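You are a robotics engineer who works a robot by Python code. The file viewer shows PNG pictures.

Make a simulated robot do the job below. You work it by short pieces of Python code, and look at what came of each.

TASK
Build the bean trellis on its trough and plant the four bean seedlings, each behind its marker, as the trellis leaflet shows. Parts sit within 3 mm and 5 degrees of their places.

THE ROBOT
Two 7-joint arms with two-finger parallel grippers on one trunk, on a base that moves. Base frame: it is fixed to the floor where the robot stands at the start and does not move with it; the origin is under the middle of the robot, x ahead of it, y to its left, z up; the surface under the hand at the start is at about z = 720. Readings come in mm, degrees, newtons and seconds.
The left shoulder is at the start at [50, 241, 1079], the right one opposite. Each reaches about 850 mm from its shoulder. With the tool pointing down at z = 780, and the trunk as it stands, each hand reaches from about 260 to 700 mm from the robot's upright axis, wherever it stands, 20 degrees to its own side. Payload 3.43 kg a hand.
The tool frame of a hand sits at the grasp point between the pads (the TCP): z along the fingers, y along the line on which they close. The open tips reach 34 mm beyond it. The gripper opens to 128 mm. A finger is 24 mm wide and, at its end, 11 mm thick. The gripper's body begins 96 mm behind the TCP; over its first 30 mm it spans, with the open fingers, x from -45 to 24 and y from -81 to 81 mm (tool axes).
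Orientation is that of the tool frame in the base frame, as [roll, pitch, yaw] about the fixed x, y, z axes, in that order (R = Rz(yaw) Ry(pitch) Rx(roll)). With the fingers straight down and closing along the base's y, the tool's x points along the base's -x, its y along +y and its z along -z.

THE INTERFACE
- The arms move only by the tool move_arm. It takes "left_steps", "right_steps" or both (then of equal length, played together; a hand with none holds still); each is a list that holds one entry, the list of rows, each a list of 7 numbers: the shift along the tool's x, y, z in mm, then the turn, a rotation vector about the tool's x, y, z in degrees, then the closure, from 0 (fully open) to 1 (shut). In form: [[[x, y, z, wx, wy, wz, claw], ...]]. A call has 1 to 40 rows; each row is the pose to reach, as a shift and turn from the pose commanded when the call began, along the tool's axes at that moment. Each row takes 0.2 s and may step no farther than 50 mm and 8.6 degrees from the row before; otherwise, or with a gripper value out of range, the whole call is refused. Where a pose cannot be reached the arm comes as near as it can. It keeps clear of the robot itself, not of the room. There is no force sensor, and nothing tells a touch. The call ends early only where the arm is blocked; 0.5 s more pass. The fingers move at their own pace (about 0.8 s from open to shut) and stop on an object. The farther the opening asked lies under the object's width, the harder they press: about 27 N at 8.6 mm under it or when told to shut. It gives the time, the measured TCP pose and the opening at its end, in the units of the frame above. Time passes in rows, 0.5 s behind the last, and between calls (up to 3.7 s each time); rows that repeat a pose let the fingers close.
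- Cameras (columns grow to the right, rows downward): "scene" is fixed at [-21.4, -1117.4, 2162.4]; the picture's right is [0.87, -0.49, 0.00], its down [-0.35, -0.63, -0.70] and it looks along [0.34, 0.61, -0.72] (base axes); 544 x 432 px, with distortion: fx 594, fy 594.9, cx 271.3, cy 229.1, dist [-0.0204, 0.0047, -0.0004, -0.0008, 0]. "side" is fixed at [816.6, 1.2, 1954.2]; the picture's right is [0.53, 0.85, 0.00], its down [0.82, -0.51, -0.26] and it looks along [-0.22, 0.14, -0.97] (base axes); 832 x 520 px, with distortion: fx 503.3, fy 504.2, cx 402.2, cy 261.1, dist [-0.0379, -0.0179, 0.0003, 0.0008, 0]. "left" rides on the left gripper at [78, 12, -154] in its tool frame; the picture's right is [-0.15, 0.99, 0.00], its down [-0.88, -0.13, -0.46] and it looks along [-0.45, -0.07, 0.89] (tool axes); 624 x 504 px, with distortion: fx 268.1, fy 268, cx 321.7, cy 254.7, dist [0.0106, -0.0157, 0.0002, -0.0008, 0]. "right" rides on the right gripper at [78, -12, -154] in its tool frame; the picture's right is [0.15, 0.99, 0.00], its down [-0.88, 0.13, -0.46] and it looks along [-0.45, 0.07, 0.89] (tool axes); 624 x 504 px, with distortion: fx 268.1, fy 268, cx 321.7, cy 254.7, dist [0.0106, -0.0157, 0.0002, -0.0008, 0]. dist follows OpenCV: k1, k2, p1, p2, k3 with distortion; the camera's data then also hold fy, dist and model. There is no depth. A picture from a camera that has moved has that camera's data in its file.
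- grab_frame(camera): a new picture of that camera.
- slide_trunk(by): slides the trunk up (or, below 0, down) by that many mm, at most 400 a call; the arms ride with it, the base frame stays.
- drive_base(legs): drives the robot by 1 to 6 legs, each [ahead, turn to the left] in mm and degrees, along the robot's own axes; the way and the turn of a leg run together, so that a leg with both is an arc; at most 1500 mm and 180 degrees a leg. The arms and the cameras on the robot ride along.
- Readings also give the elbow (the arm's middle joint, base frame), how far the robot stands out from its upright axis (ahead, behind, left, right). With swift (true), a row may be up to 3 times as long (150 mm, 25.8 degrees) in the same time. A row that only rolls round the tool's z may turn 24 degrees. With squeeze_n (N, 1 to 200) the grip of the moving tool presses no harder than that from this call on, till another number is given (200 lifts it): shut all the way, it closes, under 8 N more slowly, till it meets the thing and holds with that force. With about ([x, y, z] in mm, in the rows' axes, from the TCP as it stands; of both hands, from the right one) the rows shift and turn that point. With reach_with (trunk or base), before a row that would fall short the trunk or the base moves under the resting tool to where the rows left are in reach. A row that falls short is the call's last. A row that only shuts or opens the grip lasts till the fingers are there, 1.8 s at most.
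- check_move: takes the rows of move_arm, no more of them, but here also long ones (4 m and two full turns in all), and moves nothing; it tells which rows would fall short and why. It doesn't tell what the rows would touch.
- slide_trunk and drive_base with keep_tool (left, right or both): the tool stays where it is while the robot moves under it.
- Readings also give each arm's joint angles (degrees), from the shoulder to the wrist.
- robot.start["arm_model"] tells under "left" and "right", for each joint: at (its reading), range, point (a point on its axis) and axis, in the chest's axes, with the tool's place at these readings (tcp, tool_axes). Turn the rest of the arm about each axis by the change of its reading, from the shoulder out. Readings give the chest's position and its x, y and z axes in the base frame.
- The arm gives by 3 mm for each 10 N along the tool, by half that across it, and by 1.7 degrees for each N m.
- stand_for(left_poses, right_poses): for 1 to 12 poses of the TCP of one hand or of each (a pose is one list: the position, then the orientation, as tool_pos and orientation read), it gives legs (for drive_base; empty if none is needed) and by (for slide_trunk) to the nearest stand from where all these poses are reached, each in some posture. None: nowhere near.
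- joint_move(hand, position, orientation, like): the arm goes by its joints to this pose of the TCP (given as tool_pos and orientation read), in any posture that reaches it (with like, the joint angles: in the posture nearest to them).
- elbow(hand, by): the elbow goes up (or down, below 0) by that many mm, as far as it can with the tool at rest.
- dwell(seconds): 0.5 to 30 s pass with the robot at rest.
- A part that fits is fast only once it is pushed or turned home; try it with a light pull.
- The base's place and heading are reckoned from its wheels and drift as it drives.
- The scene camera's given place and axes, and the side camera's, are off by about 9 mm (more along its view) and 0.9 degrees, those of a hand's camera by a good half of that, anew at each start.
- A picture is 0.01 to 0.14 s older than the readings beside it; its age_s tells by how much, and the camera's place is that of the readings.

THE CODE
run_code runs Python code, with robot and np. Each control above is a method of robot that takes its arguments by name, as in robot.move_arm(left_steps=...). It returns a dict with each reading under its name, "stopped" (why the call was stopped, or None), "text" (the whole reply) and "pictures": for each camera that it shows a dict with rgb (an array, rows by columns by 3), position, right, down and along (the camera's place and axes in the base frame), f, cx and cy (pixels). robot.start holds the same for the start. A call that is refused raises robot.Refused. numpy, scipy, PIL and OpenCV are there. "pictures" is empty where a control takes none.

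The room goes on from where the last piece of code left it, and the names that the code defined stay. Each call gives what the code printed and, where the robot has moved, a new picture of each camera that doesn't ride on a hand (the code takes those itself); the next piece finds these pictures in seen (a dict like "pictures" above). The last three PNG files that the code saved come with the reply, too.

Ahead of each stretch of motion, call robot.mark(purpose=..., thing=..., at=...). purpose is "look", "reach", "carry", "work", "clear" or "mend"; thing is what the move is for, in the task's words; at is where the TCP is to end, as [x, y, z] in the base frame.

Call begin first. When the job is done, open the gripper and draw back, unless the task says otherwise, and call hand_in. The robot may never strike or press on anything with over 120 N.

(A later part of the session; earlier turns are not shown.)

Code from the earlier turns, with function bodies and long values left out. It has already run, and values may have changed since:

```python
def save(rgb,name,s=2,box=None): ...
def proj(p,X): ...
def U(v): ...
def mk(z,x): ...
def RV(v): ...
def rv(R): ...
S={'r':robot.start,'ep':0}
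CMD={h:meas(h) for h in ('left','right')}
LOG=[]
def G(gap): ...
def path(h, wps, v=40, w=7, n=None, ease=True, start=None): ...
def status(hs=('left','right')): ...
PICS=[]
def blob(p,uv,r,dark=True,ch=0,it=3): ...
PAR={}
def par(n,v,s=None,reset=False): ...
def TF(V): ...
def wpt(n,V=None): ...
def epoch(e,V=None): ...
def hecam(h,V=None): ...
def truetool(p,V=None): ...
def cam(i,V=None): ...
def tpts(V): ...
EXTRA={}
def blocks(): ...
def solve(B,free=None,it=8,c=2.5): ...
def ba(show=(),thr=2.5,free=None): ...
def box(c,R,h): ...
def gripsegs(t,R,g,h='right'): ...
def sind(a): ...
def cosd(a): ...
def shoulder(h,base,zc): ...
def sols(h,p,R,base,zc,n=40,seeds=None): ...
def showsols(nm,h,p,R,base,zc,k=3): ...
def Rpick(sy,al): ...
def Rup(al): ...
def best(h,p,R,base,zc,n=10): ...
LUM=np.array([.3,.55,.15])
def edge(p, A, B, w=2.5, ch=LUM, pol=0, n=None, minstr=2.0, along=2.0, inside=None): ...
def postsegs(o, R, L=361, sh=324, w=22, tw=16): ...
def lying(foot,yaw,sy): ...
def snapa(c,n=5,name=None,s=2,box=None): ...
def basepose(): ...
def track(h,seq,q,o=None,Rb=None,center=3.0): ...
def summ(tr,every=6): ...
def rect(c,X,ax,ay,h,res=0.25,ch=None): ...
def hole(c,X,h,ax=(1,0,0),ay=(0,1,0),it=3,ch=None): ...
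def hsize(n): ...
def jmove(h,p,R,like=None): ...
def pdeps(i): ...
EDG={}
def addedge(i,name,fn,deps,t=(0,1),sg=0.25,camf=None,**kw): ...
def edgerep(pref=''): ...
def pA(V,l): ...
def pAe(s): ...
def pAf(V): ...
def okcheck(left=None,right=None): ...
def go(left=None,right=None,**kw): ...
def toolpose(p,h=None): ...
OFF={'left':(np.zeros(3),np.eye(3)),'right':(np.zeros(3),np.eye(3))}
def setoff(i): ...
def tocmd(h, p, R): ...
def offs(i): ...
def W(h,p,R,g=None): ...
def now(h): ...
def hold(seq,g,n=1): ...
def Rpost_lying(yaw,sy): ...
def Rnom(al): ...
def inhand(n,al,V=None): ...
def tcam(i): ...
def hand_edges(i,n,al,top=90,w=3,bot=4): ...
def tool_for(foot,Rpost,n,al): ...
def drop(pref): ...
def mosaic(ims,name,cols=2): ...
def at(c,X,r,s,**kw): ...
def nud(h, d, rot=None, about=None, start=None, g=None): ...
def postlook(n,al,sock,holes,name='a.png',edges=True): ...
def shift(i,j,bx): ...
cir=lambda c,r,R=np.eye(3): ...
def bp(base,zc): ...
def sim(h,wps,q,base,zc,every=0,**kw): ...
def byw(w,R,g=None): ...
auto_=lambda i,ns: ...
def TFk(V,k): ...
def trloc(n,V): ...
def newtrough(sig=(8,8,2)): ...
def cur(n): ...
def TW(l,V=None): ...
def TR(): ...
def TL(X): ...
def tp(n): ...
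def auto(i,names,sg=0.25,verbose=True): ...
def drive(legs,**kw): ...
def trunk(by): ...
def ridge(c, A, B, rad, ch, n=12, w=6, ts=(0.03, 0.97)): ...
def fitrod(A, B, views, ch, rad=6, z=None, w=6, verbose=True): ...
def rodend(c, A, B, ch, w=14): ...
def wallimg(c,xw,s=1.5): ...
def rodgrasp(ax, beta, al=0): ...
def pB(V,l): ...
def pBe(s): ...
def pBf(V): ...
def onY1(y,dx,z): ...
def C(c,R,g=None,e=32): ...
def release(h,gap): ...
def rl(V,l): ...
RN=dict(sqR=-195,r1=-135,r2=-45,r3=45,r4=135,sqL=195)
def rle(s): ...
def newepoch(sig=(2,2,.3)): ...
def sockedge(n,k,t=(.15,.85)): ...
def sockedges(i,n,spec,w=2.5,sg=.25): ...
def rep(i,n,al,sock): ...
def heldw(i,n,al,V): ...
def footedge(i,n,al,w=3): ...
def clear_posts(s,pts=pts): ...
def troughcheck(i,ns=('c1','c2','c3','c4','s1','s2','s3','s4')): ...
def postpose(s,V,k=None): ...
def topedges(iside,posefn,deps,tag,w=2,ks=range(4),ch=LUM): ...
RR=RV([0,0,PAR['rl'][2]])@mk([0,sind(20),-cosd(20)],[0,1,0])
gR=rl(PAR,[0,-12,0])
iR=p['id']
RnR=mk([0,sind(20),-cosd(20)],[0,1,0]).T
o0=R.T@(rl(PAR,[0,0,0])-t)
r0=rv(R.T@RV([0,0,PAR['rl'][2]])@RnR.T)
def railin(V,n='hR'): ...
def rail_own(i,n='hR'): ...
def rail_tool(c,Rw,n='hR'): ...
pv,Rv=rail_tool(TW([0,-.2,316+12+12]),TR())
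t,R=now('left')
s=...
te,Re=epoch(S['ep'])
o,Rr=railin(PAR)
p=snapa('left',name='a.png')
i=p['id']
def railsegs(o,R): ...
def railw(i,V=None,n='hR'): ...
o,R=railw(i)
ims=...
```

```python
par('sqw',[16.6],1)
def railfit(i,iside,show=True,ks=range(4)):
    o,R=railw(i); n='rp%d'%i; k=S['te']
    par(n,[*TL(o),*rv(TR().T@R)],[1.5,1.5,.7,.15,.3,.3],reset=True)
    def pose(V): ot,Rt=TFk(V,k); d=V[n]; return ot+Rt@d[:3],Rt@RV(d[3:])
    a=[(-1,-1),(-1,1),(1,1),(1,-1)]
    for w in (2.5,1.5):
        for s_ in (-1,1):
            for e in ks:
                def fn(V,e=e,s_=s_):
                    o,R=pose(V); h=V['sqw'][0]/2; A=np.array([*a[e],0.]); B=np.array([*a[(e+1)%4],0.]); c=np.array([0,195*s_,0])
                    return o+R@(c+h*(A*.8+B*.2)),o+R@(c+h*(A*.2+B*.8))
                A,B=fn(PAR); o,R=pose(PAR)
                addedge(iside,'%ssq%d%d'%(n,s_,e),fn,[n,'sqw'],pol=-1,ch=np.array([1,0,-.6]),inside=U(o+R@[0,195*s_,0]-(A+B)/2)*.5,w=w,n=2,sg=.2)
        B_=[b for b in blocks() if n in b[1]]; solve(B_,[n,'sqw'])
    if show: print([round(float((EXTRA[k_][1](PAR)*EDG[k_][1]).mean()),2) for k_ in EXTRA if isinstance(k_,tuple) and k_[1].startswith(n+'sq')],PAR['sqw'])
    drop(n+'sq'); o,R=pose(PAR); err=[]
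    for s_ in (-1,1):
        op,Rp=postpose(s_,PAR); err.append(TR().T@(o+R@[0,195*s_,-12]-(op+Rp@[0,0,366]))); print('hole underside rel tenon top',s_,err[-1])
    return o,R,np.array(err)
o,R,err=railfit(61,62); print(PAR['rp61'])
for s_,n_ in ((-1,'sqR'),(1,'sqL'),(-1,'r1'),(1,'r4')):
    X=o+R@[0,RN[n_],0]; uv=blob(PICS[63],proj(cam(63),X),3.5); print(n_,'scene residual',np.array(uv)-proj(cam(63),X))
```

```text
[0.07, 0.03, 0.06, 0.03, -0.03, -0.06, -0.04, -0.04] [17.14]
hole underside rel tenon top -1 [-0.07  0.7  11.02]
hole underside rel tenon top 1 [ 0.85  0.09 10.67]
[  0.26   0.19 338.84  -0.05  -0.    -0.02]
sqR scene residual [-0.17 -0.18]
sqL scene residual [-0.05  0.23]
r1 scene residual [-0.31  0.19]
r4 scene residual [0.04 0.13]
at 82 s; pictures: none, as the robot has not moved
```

```python
def railcorr(err,ztarget):
    m=err.mean(0); yaw=np.degrees((err[1,0]-err[0,0])/390); roll=-np.degrees((err[1,2]-err[0,2])/390)
    return TR()@np.array([-m[0],-m[1],ztarget-m[2]]),TR()@np.array([roll,0,yaw])
d,rot=railcorr(err,2.2); print(d,rot)
go(left=path('left',[nud('left',d,rot=rot,about=railin(PAR)[0])],v=4))
i=snapa('left',2)['id']; snapa('side',8); snapa('scene',6)
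o,R,err=railfit(i,i+1)
ims=[]
for s_ in (-1,1):
    X=o+R@[0,190*s_,0]; ims+=[at(cam(i+1),X,24,12,segs=railsegs(o,R),gamma=.8),at(cam(i+1),X,24,12,gamma=.8),at(cam(i+2),X,24,12,gamma=.8)]
mosaic(ims,'b.png',3)
```

```text
[-0.37 -0.41 -8.64] [0.05 0.   0.13]
left tcp [ 736.4  319.6 1155.4] err [ 1.7  -0.83 -0.4 ] rot err [0.17, 0.02, -0.0] gap 32.8 q [128.4, 50.2, -117.0, 91.0, 99.8, -108.4, -44.6] elb [520.3, 439.7, 1348.8]
t 83.6 chest [221.0, 16.7, 1224.5] base [217.6, 20.3, -9.8]
[-0.03, 0.1, -0.03, 0.09, 0.04, -0.12, 0.04, -0.1] [16.85]
hole underside rel tenon top -1 [-0.09  0.32  2.28]
hole underside rel tenon top 1 [ 0.64 -0.29  2.37]
at 84 s; pictures: scene, side, b.png
```

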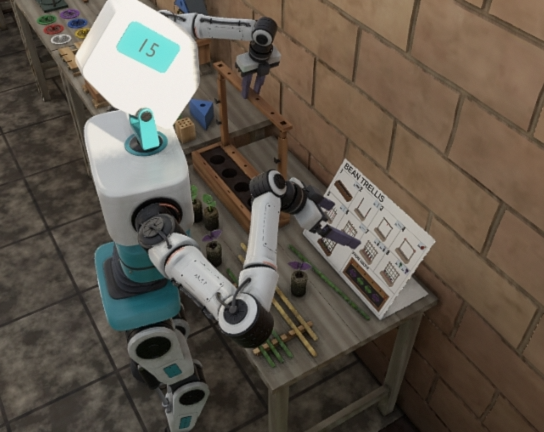

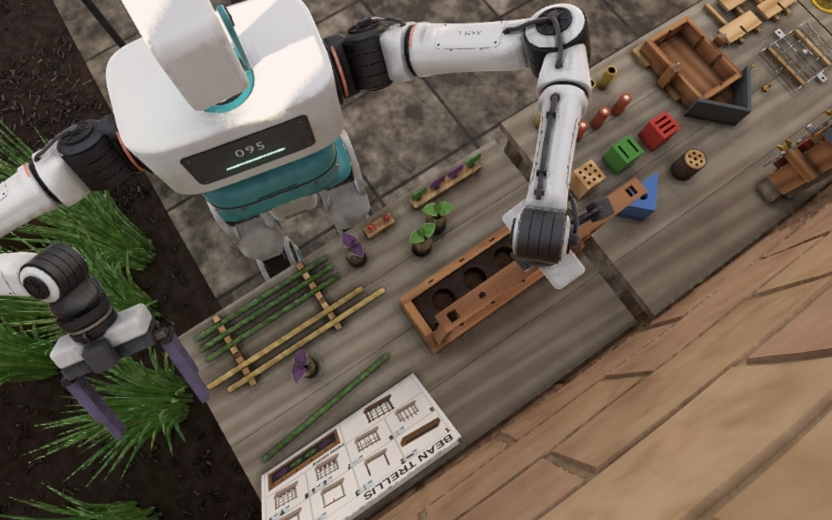

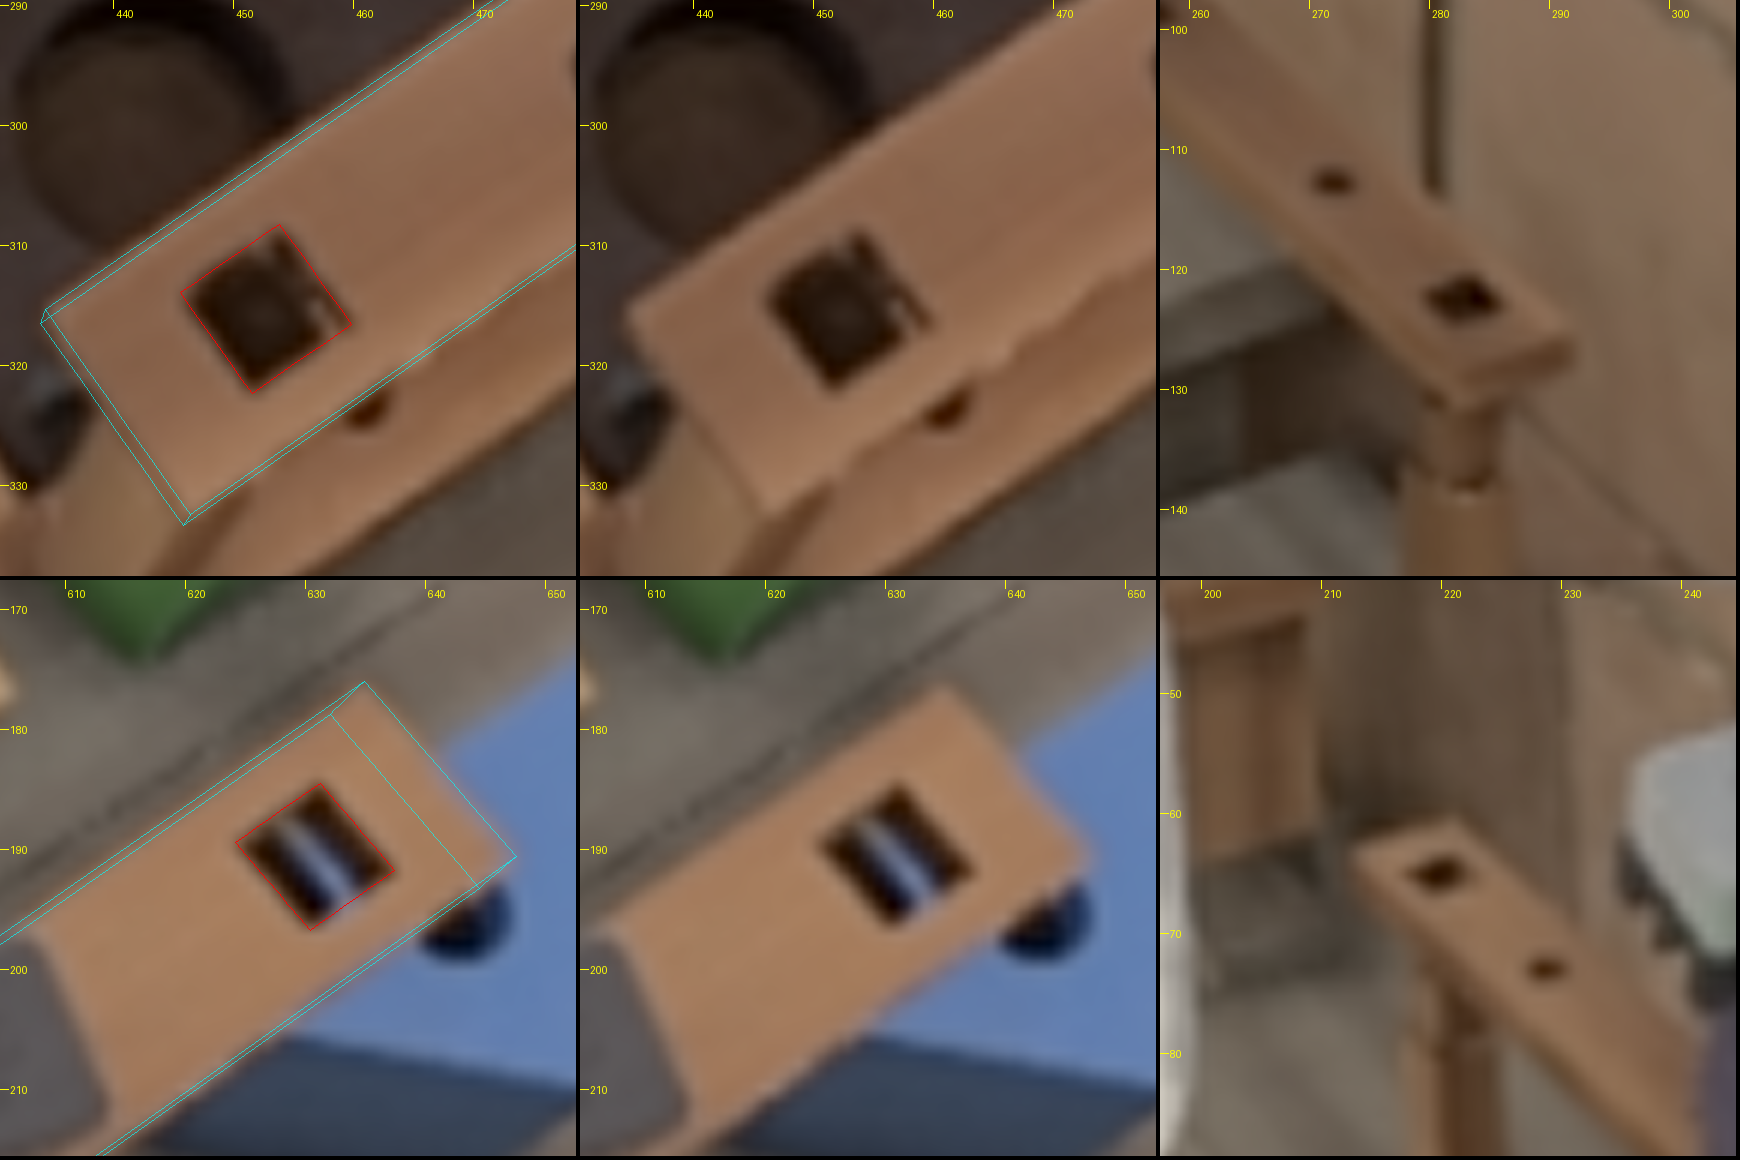

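```python
d,rot=railcorr(err,1.0); rot=rot*[0,0,1]
a=nud('left',d,rot=rot,about=railin(PAR)[0]); b=nud('left',[0,0,-2.5],start=a); c=nud('left',[0,0,-5],start=a)
go(left=[a,b,c])
i=snapa('left',3)['id']; snapa('side',8); snapa('scene',6)
print('in-hand shift',shift(61,i,(275,19,300,43)),shift(61,i,(315,272,340,296)))
o,R,err=railfit(i,i+1)
ims=[]
for s_ in (-1,1):
    X=o+R@[0,190*s_,0]; ims+=[at(cam(i+1),X,24,12,segs=railsegs(o,R),gamma=.8),at(cam(i+1),X,24,12,gamma=.8),at(cam(i+2),X,24,12,gamma=.8)]
mosaic(ims,'b.png',3)
```

```text
left tcp [ 736.1  319.7 1148.9] err [ 1.66 -0.71 -0.58] rot err [0.17, 0.02, -0.21] gap 32.8 q [127.9, 50.7, -117.1, 91.7, 99.4, -107.8, -44.2] elb [518.1, 443.1, 1347.5]
t 84.6 chest [221.0, 16.7, 1224.5] base [217.6, 20.3, -9.8]
in-hand shift (np.float64(0.0), np.float64(0.0), 1.0) (np.float64(-0.25), np.float64(0.0), 1.0)
[0.05, 0.05, 0.04, 0.06, -0.04, -0.06, -0.04, -0.05] [17.05]
hole underside rel tenon top -1 [-0.54  0.73 -3.87]
hole underside rel tenon top 1 [ 0.37  0.12 -3.86]
at 85 s; pictures: scene, side, b.png
```

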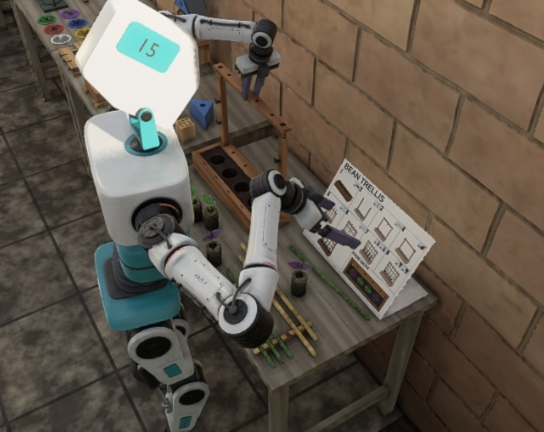

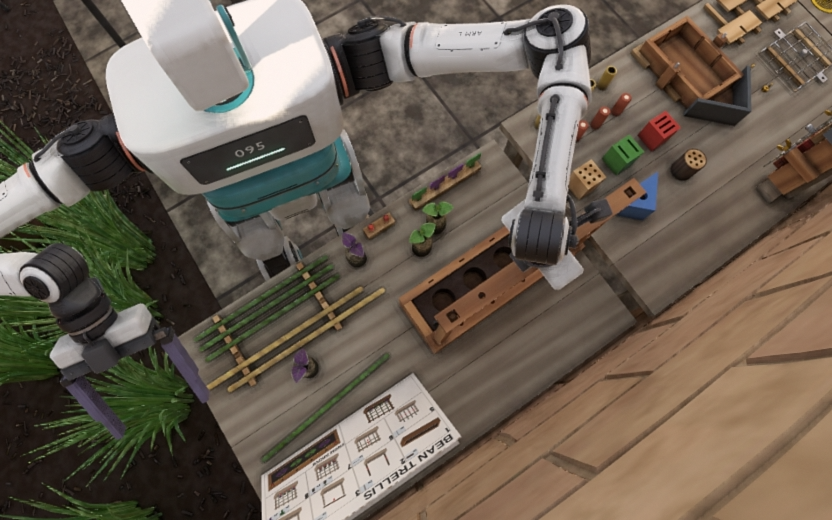

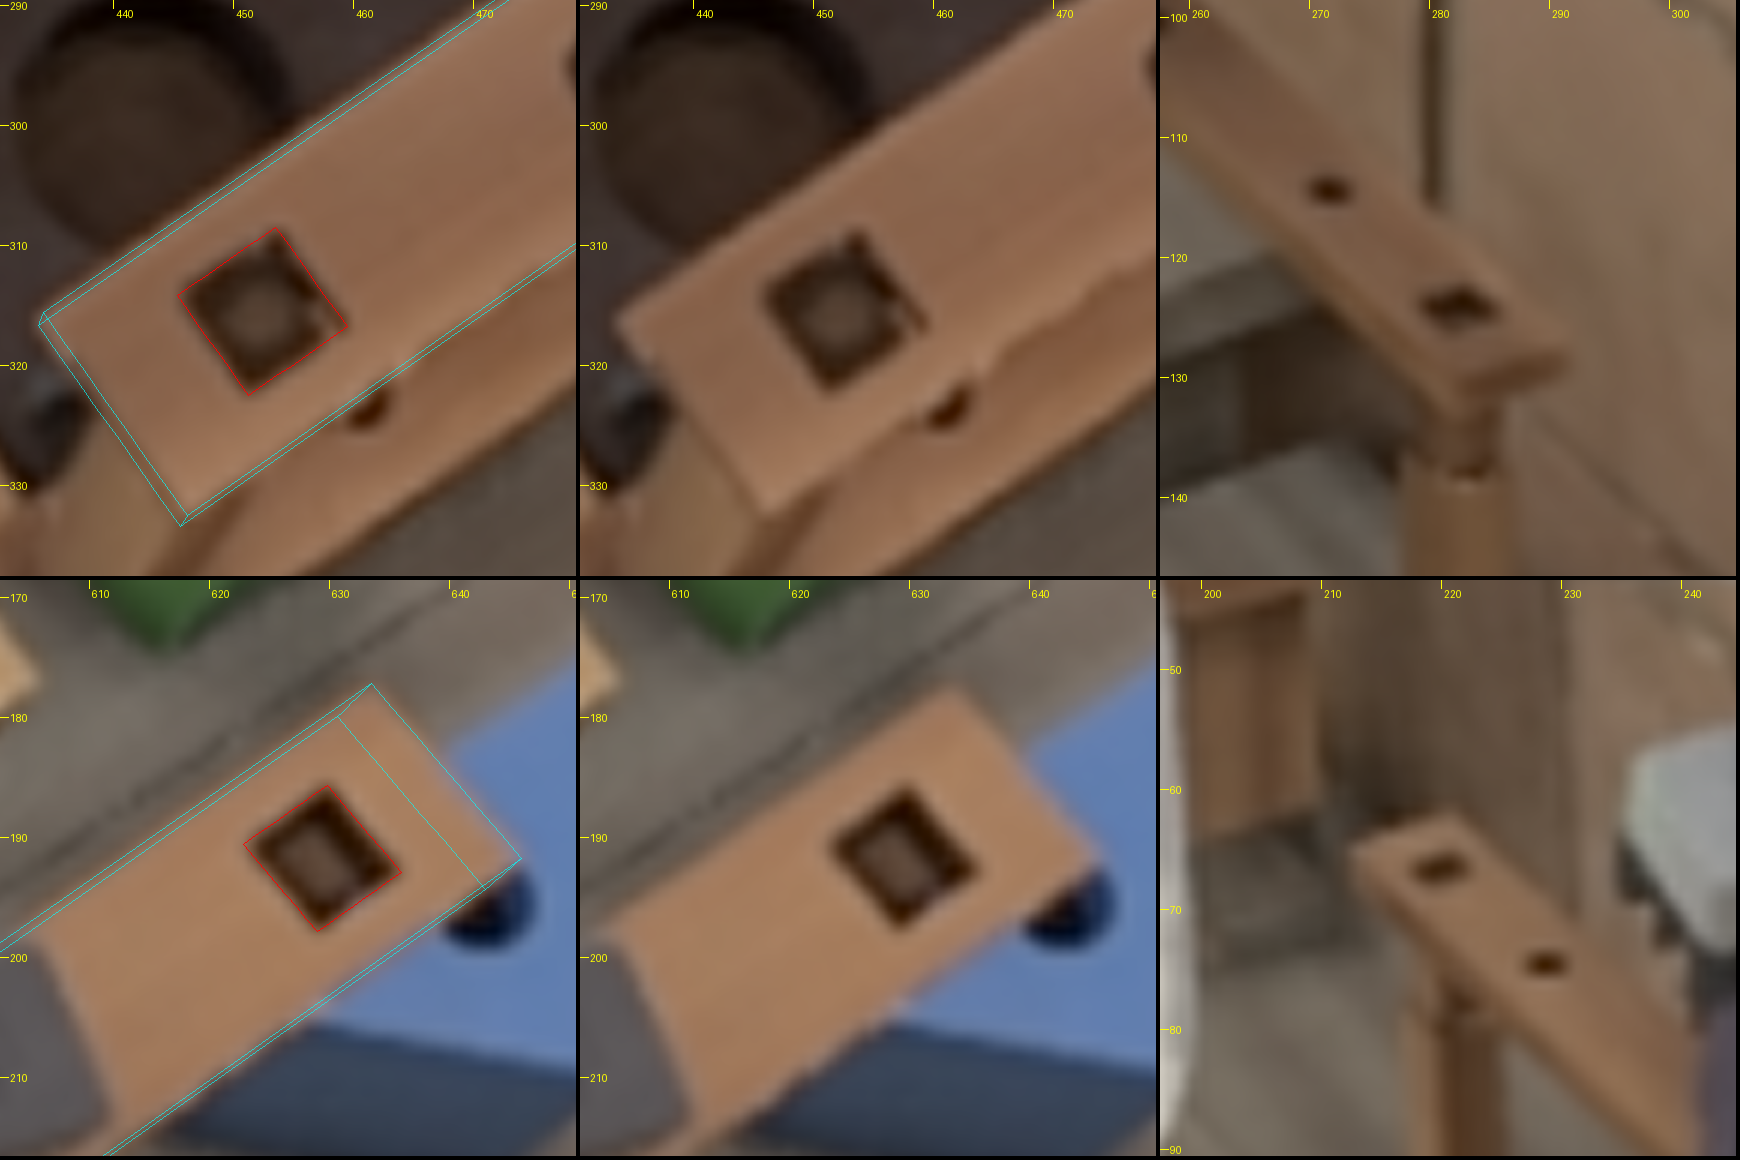

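```python
robot.mark(purpose='work',thing='press the top rail down onto the posts',at=(now('left')[0]+[0,0,-30]).round().tolist())
go(left=hold(path('left',[nud('left',TR()@[0.1,-.3,-33])],v=7),1.0))
p=snapa('left',3); i=p['id']; snapa('side',8); snapa('scene',6)
print('in-hand shift',shift(61,i,(275,19,300,43)),shift(61,i,(315,272,340,296)),'lag',toolpose(p)[0]-CMD['left'][0])
o,R=railw(i); print(TL(o),rv(R@TR().T))
ims=[]
for s_ in (-1,1):
    X=o+R@[0,190*s_,0]; ims+=[at(cam(i+1),X,24,12,segs=railsegs(o,R),gamma=.8),at(cam(i+2),X,24,12,segs=railsegs(o,R),gamma=.8),at(cam(i+2),X,24,12,gamma=.8)]
mosaic(ims,'b.png',3)
```

```text
left tcp [ 737.   320.7 1117. ] err [2.44 0.59 0.52] rot err [0.17, 0.02, -0.11] gap 32.8 q [124.7, 51.9, -117.6, 94.2, 97.4, -104.6, -42.3] elb [518.8, 444.1, 1332.8]
t 86.1 chest [221.1, 16.6, 1224.5] base [217.6, 20.3, -9.8]
in-hand shift (np.float64(0.0), np.float64(0.0), 1.0) (np.float64(-0.75), np.float64(0.25), 0.96) lag [ 2.3  -0.12 -0.3 ]
[  0.7    1.02 291.54] [0.07 0.01 0.03]
at 86 s; pictures: scene, side, b.png
```

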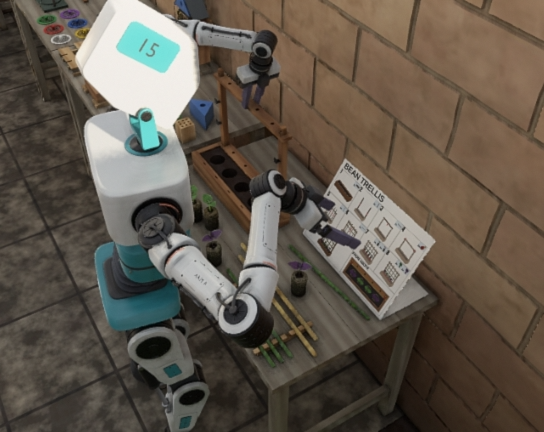

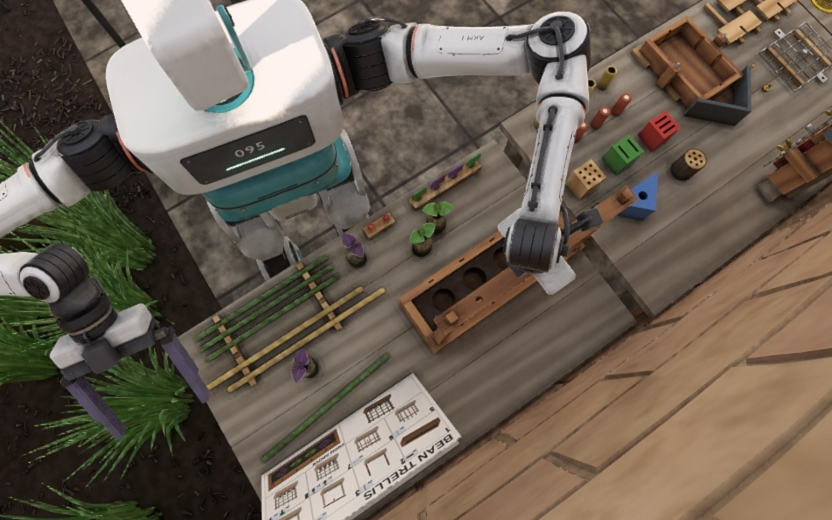

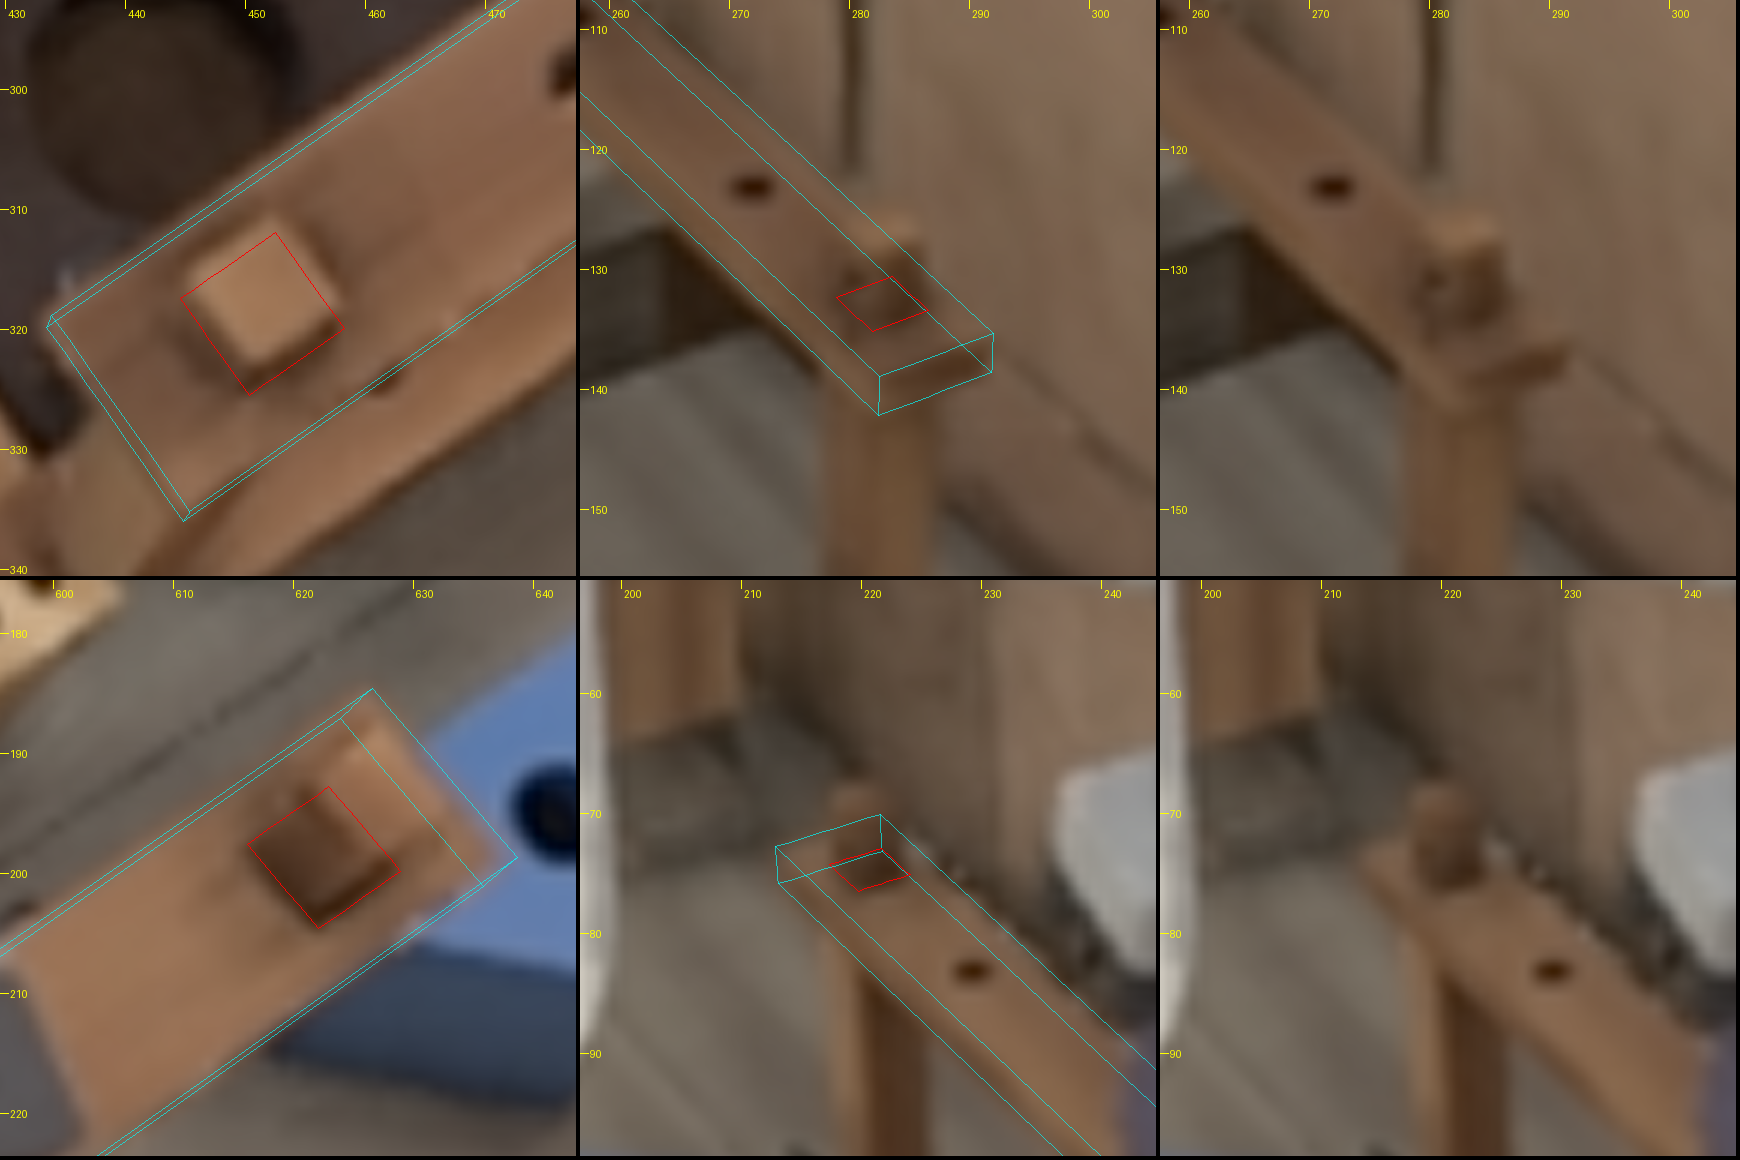

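```python
import inspect
save(PICS[70]['rgb'],'a.png',2); save(PICS[71]['rgb'],'b.png',2); save(PICS[72]['rgb'],'c.png',2)
status()
for l in LOG[-8:]: print(l['clock'],l['left_tool_pos'],l['left_orientation'])
for i in (59,61,64,67,70): 
    o,R=railw(i); print(i,TL(o),rv(TR().T@R), PICS[i]['tool']['left'][0]-PICS[i]['cmd']['left'][0])
```

```text
left tcp [ 737.   320.7 1117. ] err [2.44 0.59 0.52] rot err [0.17, 0.02, -0.11] gap 32.8 q [124.7, 51.9, -117.6, 94.2, 97.4, -104.6, -42.3] elb [518.8, 444.1, 1332.8]
right tcp [ 618.4 -326.7 1179.4] err [ 2.62 -2.56 -1.9 ] rot err [0.13, -0.02, -0.05] gap 128.0 q [112.0, 74.3, -84.7, 137.4, -107.7, 81.2, -117.1] elb [271.8, -530.8, 1263.6]
t 86.1 chest [221.1, 16.6, 1224.5] base [217.6, 20.3, -9.8]
70.5 [714.5, 134.5, 900.7] [-179.4, 68.6, -176.8]
71.7 [714.4, 135.9, 900.1] [-179.0, 68.0, -176.4]
76.5 [816.7, 304.1, 801.4] [180.0, -20.1, 92.6]
78.8 [817.9, 306.4, 755.7] [-179.8, -20.0, 92.4]
82.4 [737.1, 319.0, 1163.4] [-179.8, -19.9, 92.4]
83.6 [736.4, 319.6, 1155.4] [-179.8, -20.1, 92.5]
84.6 [736.1, 319.7, 1148.9] [-179.8, -20.1, 92.4]
86.1 [737.0, 320.7, 1117.0] [-179.8, -20.1, 92.5]
59 [ 81.25 -15.34 -68.26] [ 0.02  0.   -0.02] [ 0.91 -2.61 -1.16]
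61 [  1.58   0.8  338.93] [-0.02 -0.    0.02] [ 2.07 -1.86 -1.05]
64 [  0.39   0.66 330.48] [0.06 0.05 0.05] [ 1.7  -0.83 -0.4 ]
67 [  0.46   0.81 324.15] [0.01 0.02 0.01] [ 1.66 -0.71 -0.58]
70 [  0.7    1.02 291.54] [0.07 0.01 0.03] [2.44 0.59 0.52]
at 86 s; pictures: a.png, b.png, c.png
```

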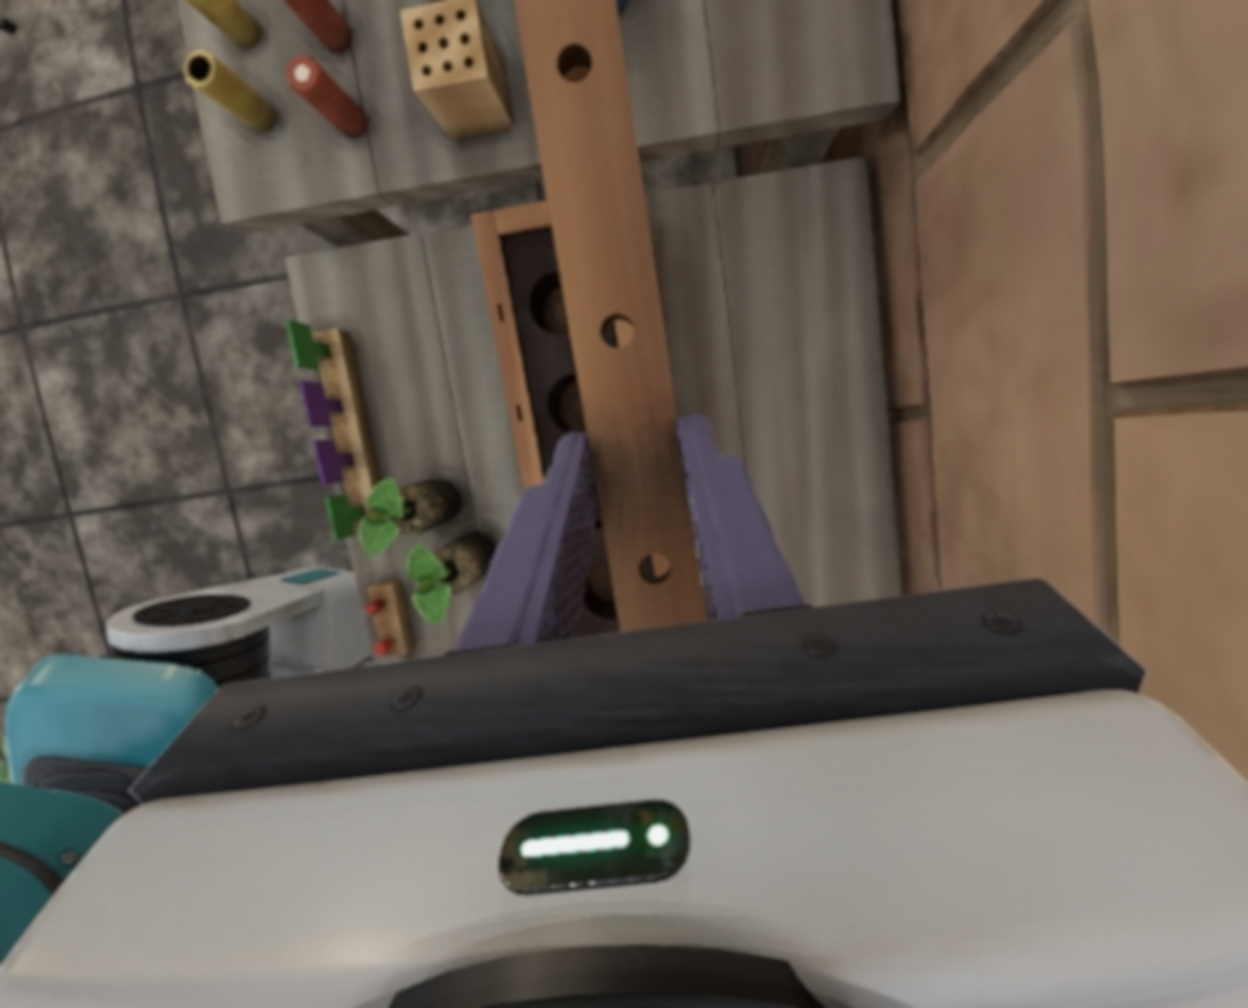

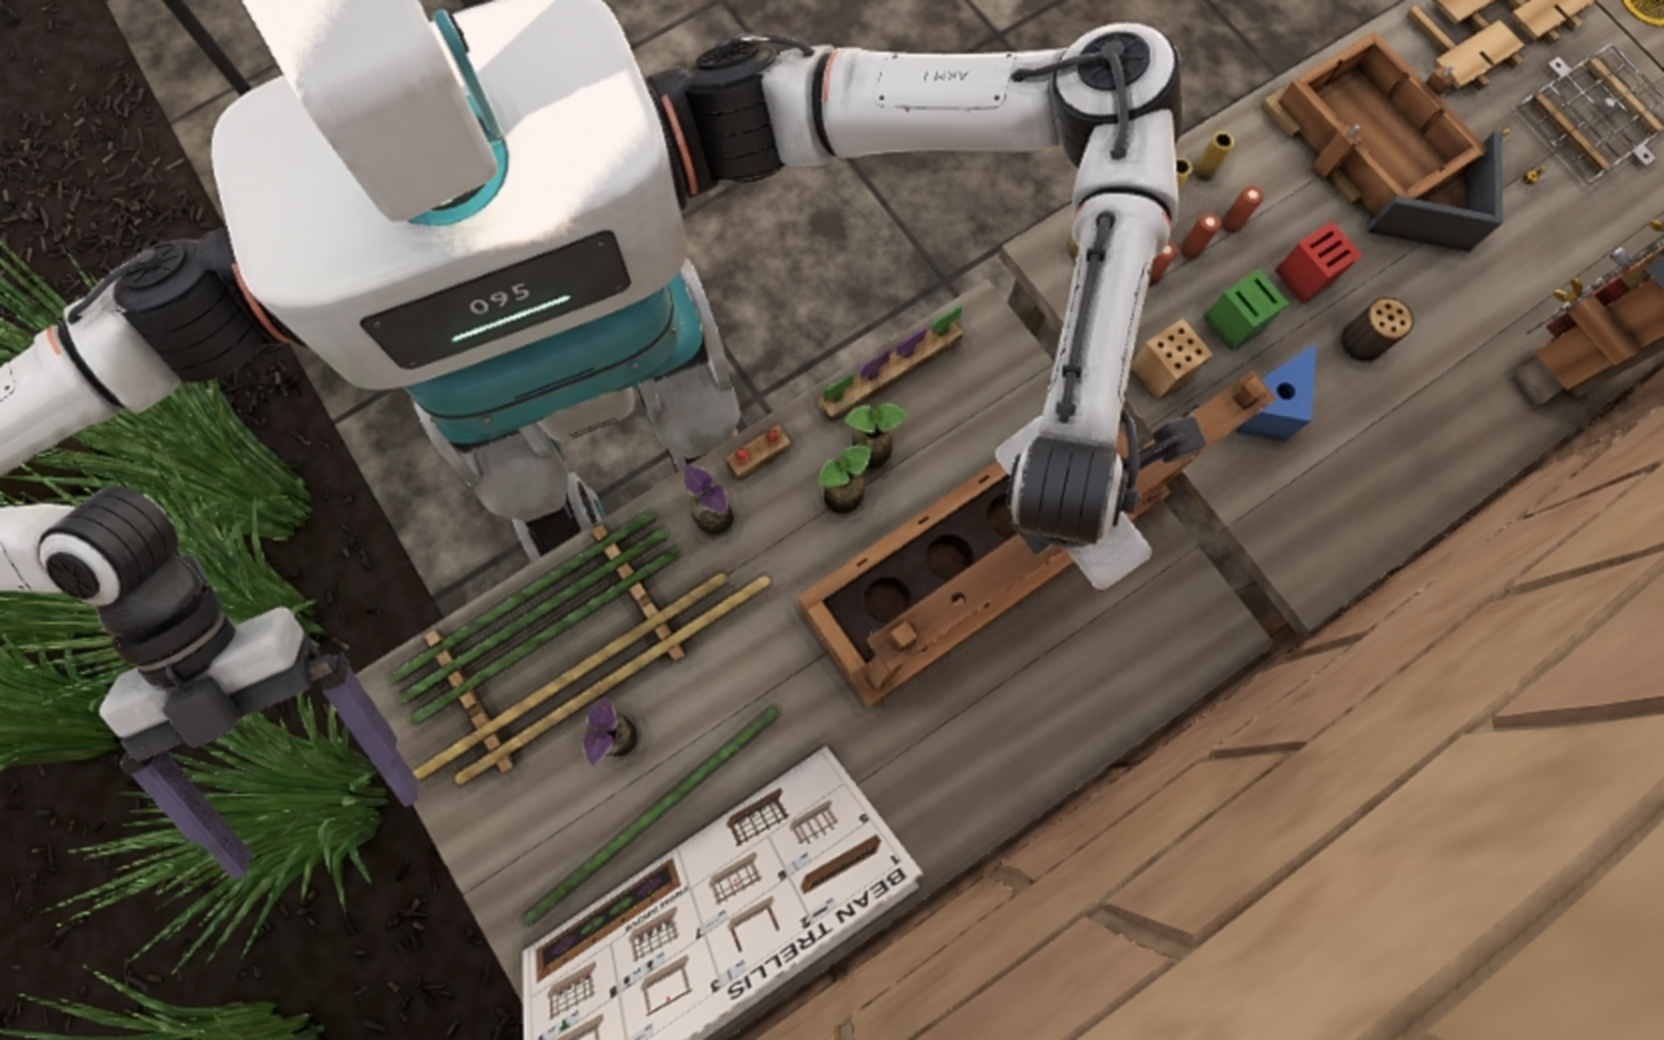

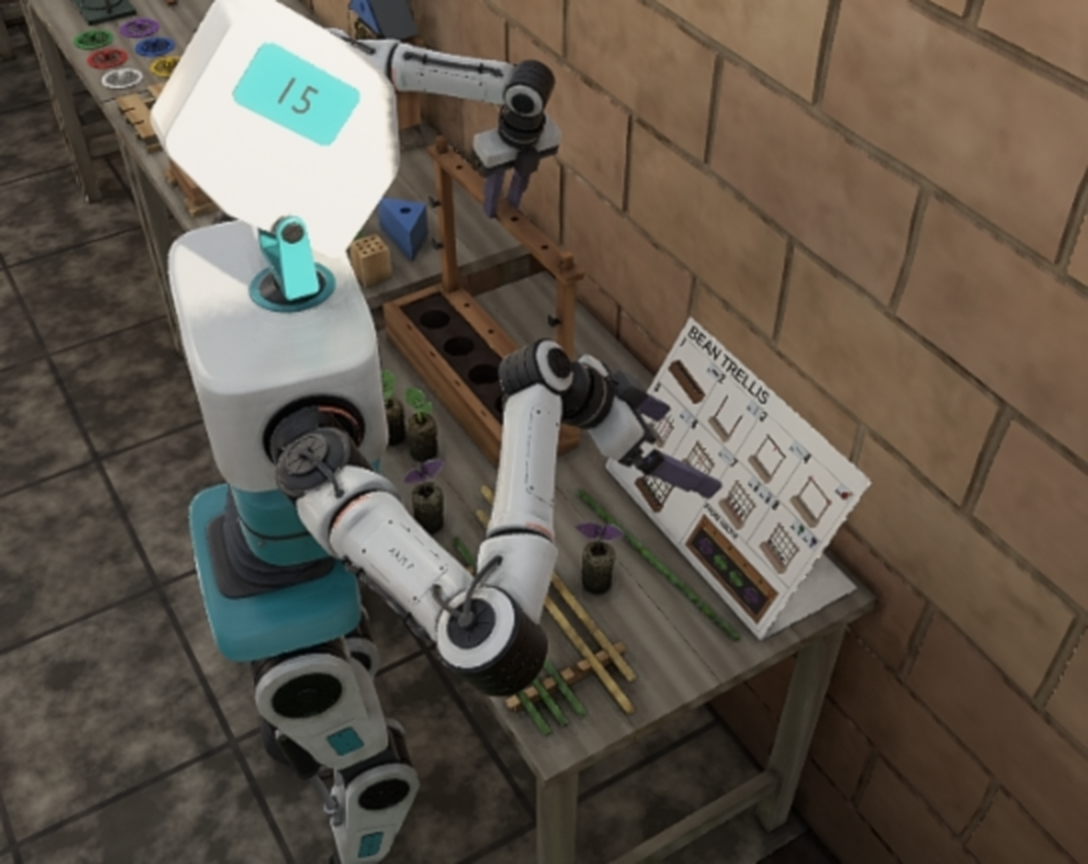

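```python
robot.mark(purpose='work',thing='top rail',at=[737,320.7,1114])
a=nud('left',[0.3,0.3,-2]); b=nud('left',[0.5,0.6,-4])
go(left=[a,b])
p=snapa('left',3); o,R=railw(p['id']); print(TL(o),rv(TR().T@R))
```

```text
left tcp [ 736.9  320.4 1116.8] err [ 1.85 -0.31  4.32] rot err [0.08, -0.17, -0.08] gap 32.8 q [124.5, 52.0, -117.5, 94.2, 97.2, -104.5, -42.2] elb [518.8, 444.1, 1332.8]
t 86.8 chest [219.2, 15.9, 1224.6] base [217.6, 20.3, -9.8]
[  0.14   0.51 291.52] [ 0.02 -0.13  0.06]
at 87 s; pictures: scene, side
```

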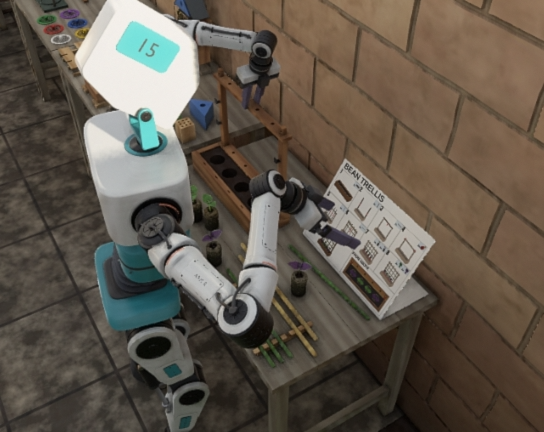

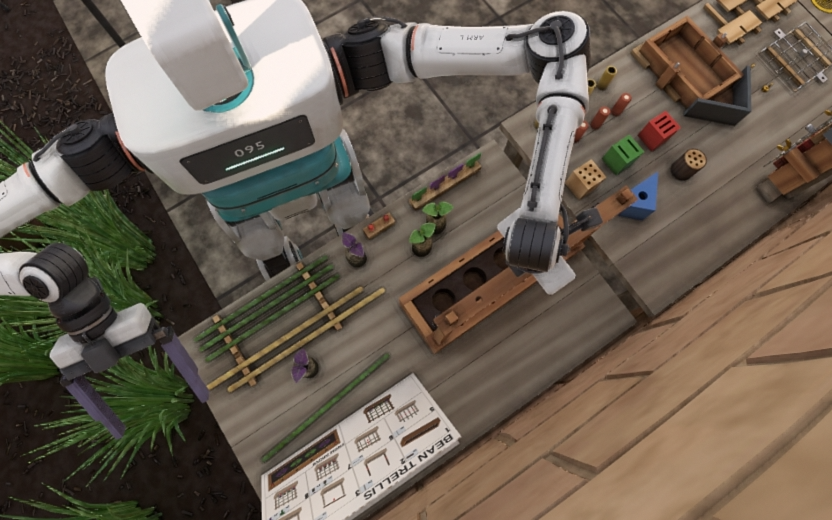

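```python
robot.mark(purpose='clear',thing='top rail',at=[737,320.7,1117])
a=nud('left',[0,0,3.5],g=G(58))
go(left=[a])
p=snapa('left',4,'a.png',2); print(p['id'])
ims=[]
for i in range(len(PICS)):
    c=cam(i)
    if PICS[i]['cam'] in('left','right'):
        X=np.array([423,168,750.]); uv=proj(c,X)
        if 10<uv[0]<614 and 10<uv[1]<494: print(i,PICS[i]['cam'],uv.round(),np.linalg.norm(c['position']-X).round(),U(X-c['position']))
```

```text
left tcp [ 737.2  319.2 1115.4] err [ 2.15 -1.51 -0.58] rot err [0.08, -0.17, -0.08] gap 58.1 q [124.4, 51.9, -117.4, 94.1, 97.2, -104.5, -42.2] elb [520.8, 444.1, 1333.3]
t 87.6 chest [220.4, 15.4, 1225.1] base [217.6, 20.3, -9.8]
74
2 left [193. 239.] 525.0 [ 0.3  -0.48 -0.82]
3 right [464. 184.] 481.0 [ 0.13  0.47 -0.87]
10 left [264.  20.] 398.0 [-0.08 -0.19 -0.98]
11 left [436. 215.] 405.0 [-0.34  0.2  -0.92]
12 left [502. 277.] 287.0 [-0.49  0.39 -0.78]
15 left [534. 303.] 256.0 [-0.55  0.44 -0.71]
16 left [454. 243.] 368.0 [-0.4   0.29 -0.87]
32 left [269. 279.] 459.0 [-0.06 -0.5  -0.86]
36 left [102. 316.] 531.0 [-0.59 -0.31 -0.75]
61 left [201. 305.] 699.0 [-0.47 -0.24 -0.85]
64 left [200. 306.] 691.0 [-0.48 -0.24 -0.84]
67 left [199. 307.] 686.0 [-0.48 -0.25 -0.84]
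70 left [191. 313.] 659.0 [-0.5  -0.26 -0.83]
73 left [191. 312.] 658.0 [-0.5  -0.26 -0.83]
74 left [190. 312.] 658.0 [-0.5  -0.26 -0.83]
at 88 s; pictures: scene, side, a.png
```

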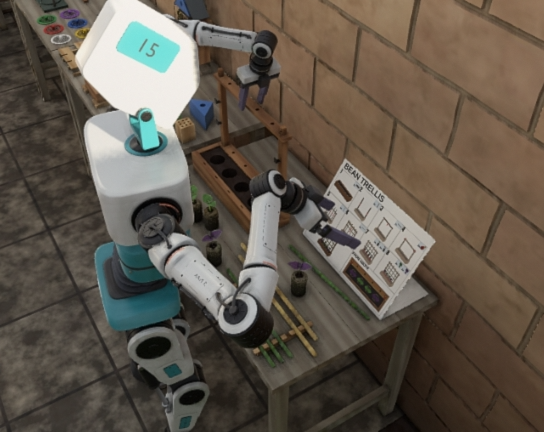

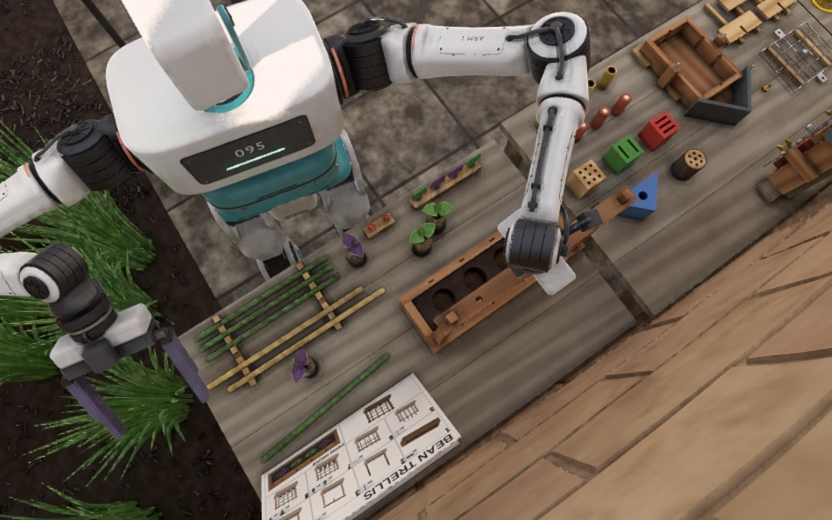

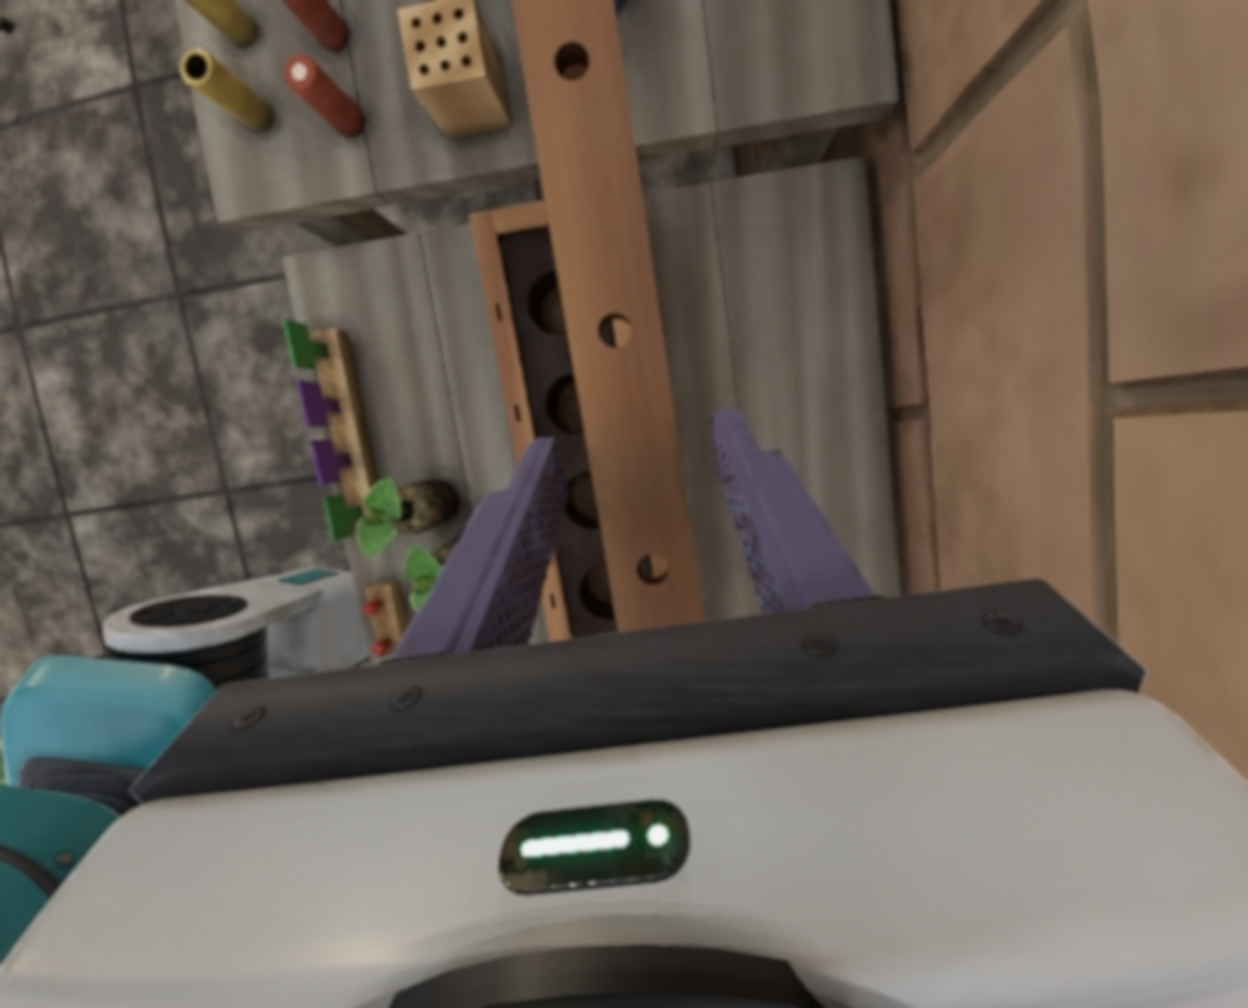

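```python
ims=[]
for i,r,s in [(15,45,7),(12,45,7),(3,25,12),(11,30,10),(16,35,9),(32,28,11)]:
    ims.append(at(cam(i),[423,168,745.],r,s,gamma=.8))
mosaic(ims,'a.png',3)
# leaflet close pictures
save(PICS[4]['rgb'],'b.png',3)
save(PICS[7]['rgb'],'c.png',3)
```

```text
at 88 s; pictures: a.png, b.png, c.png
```

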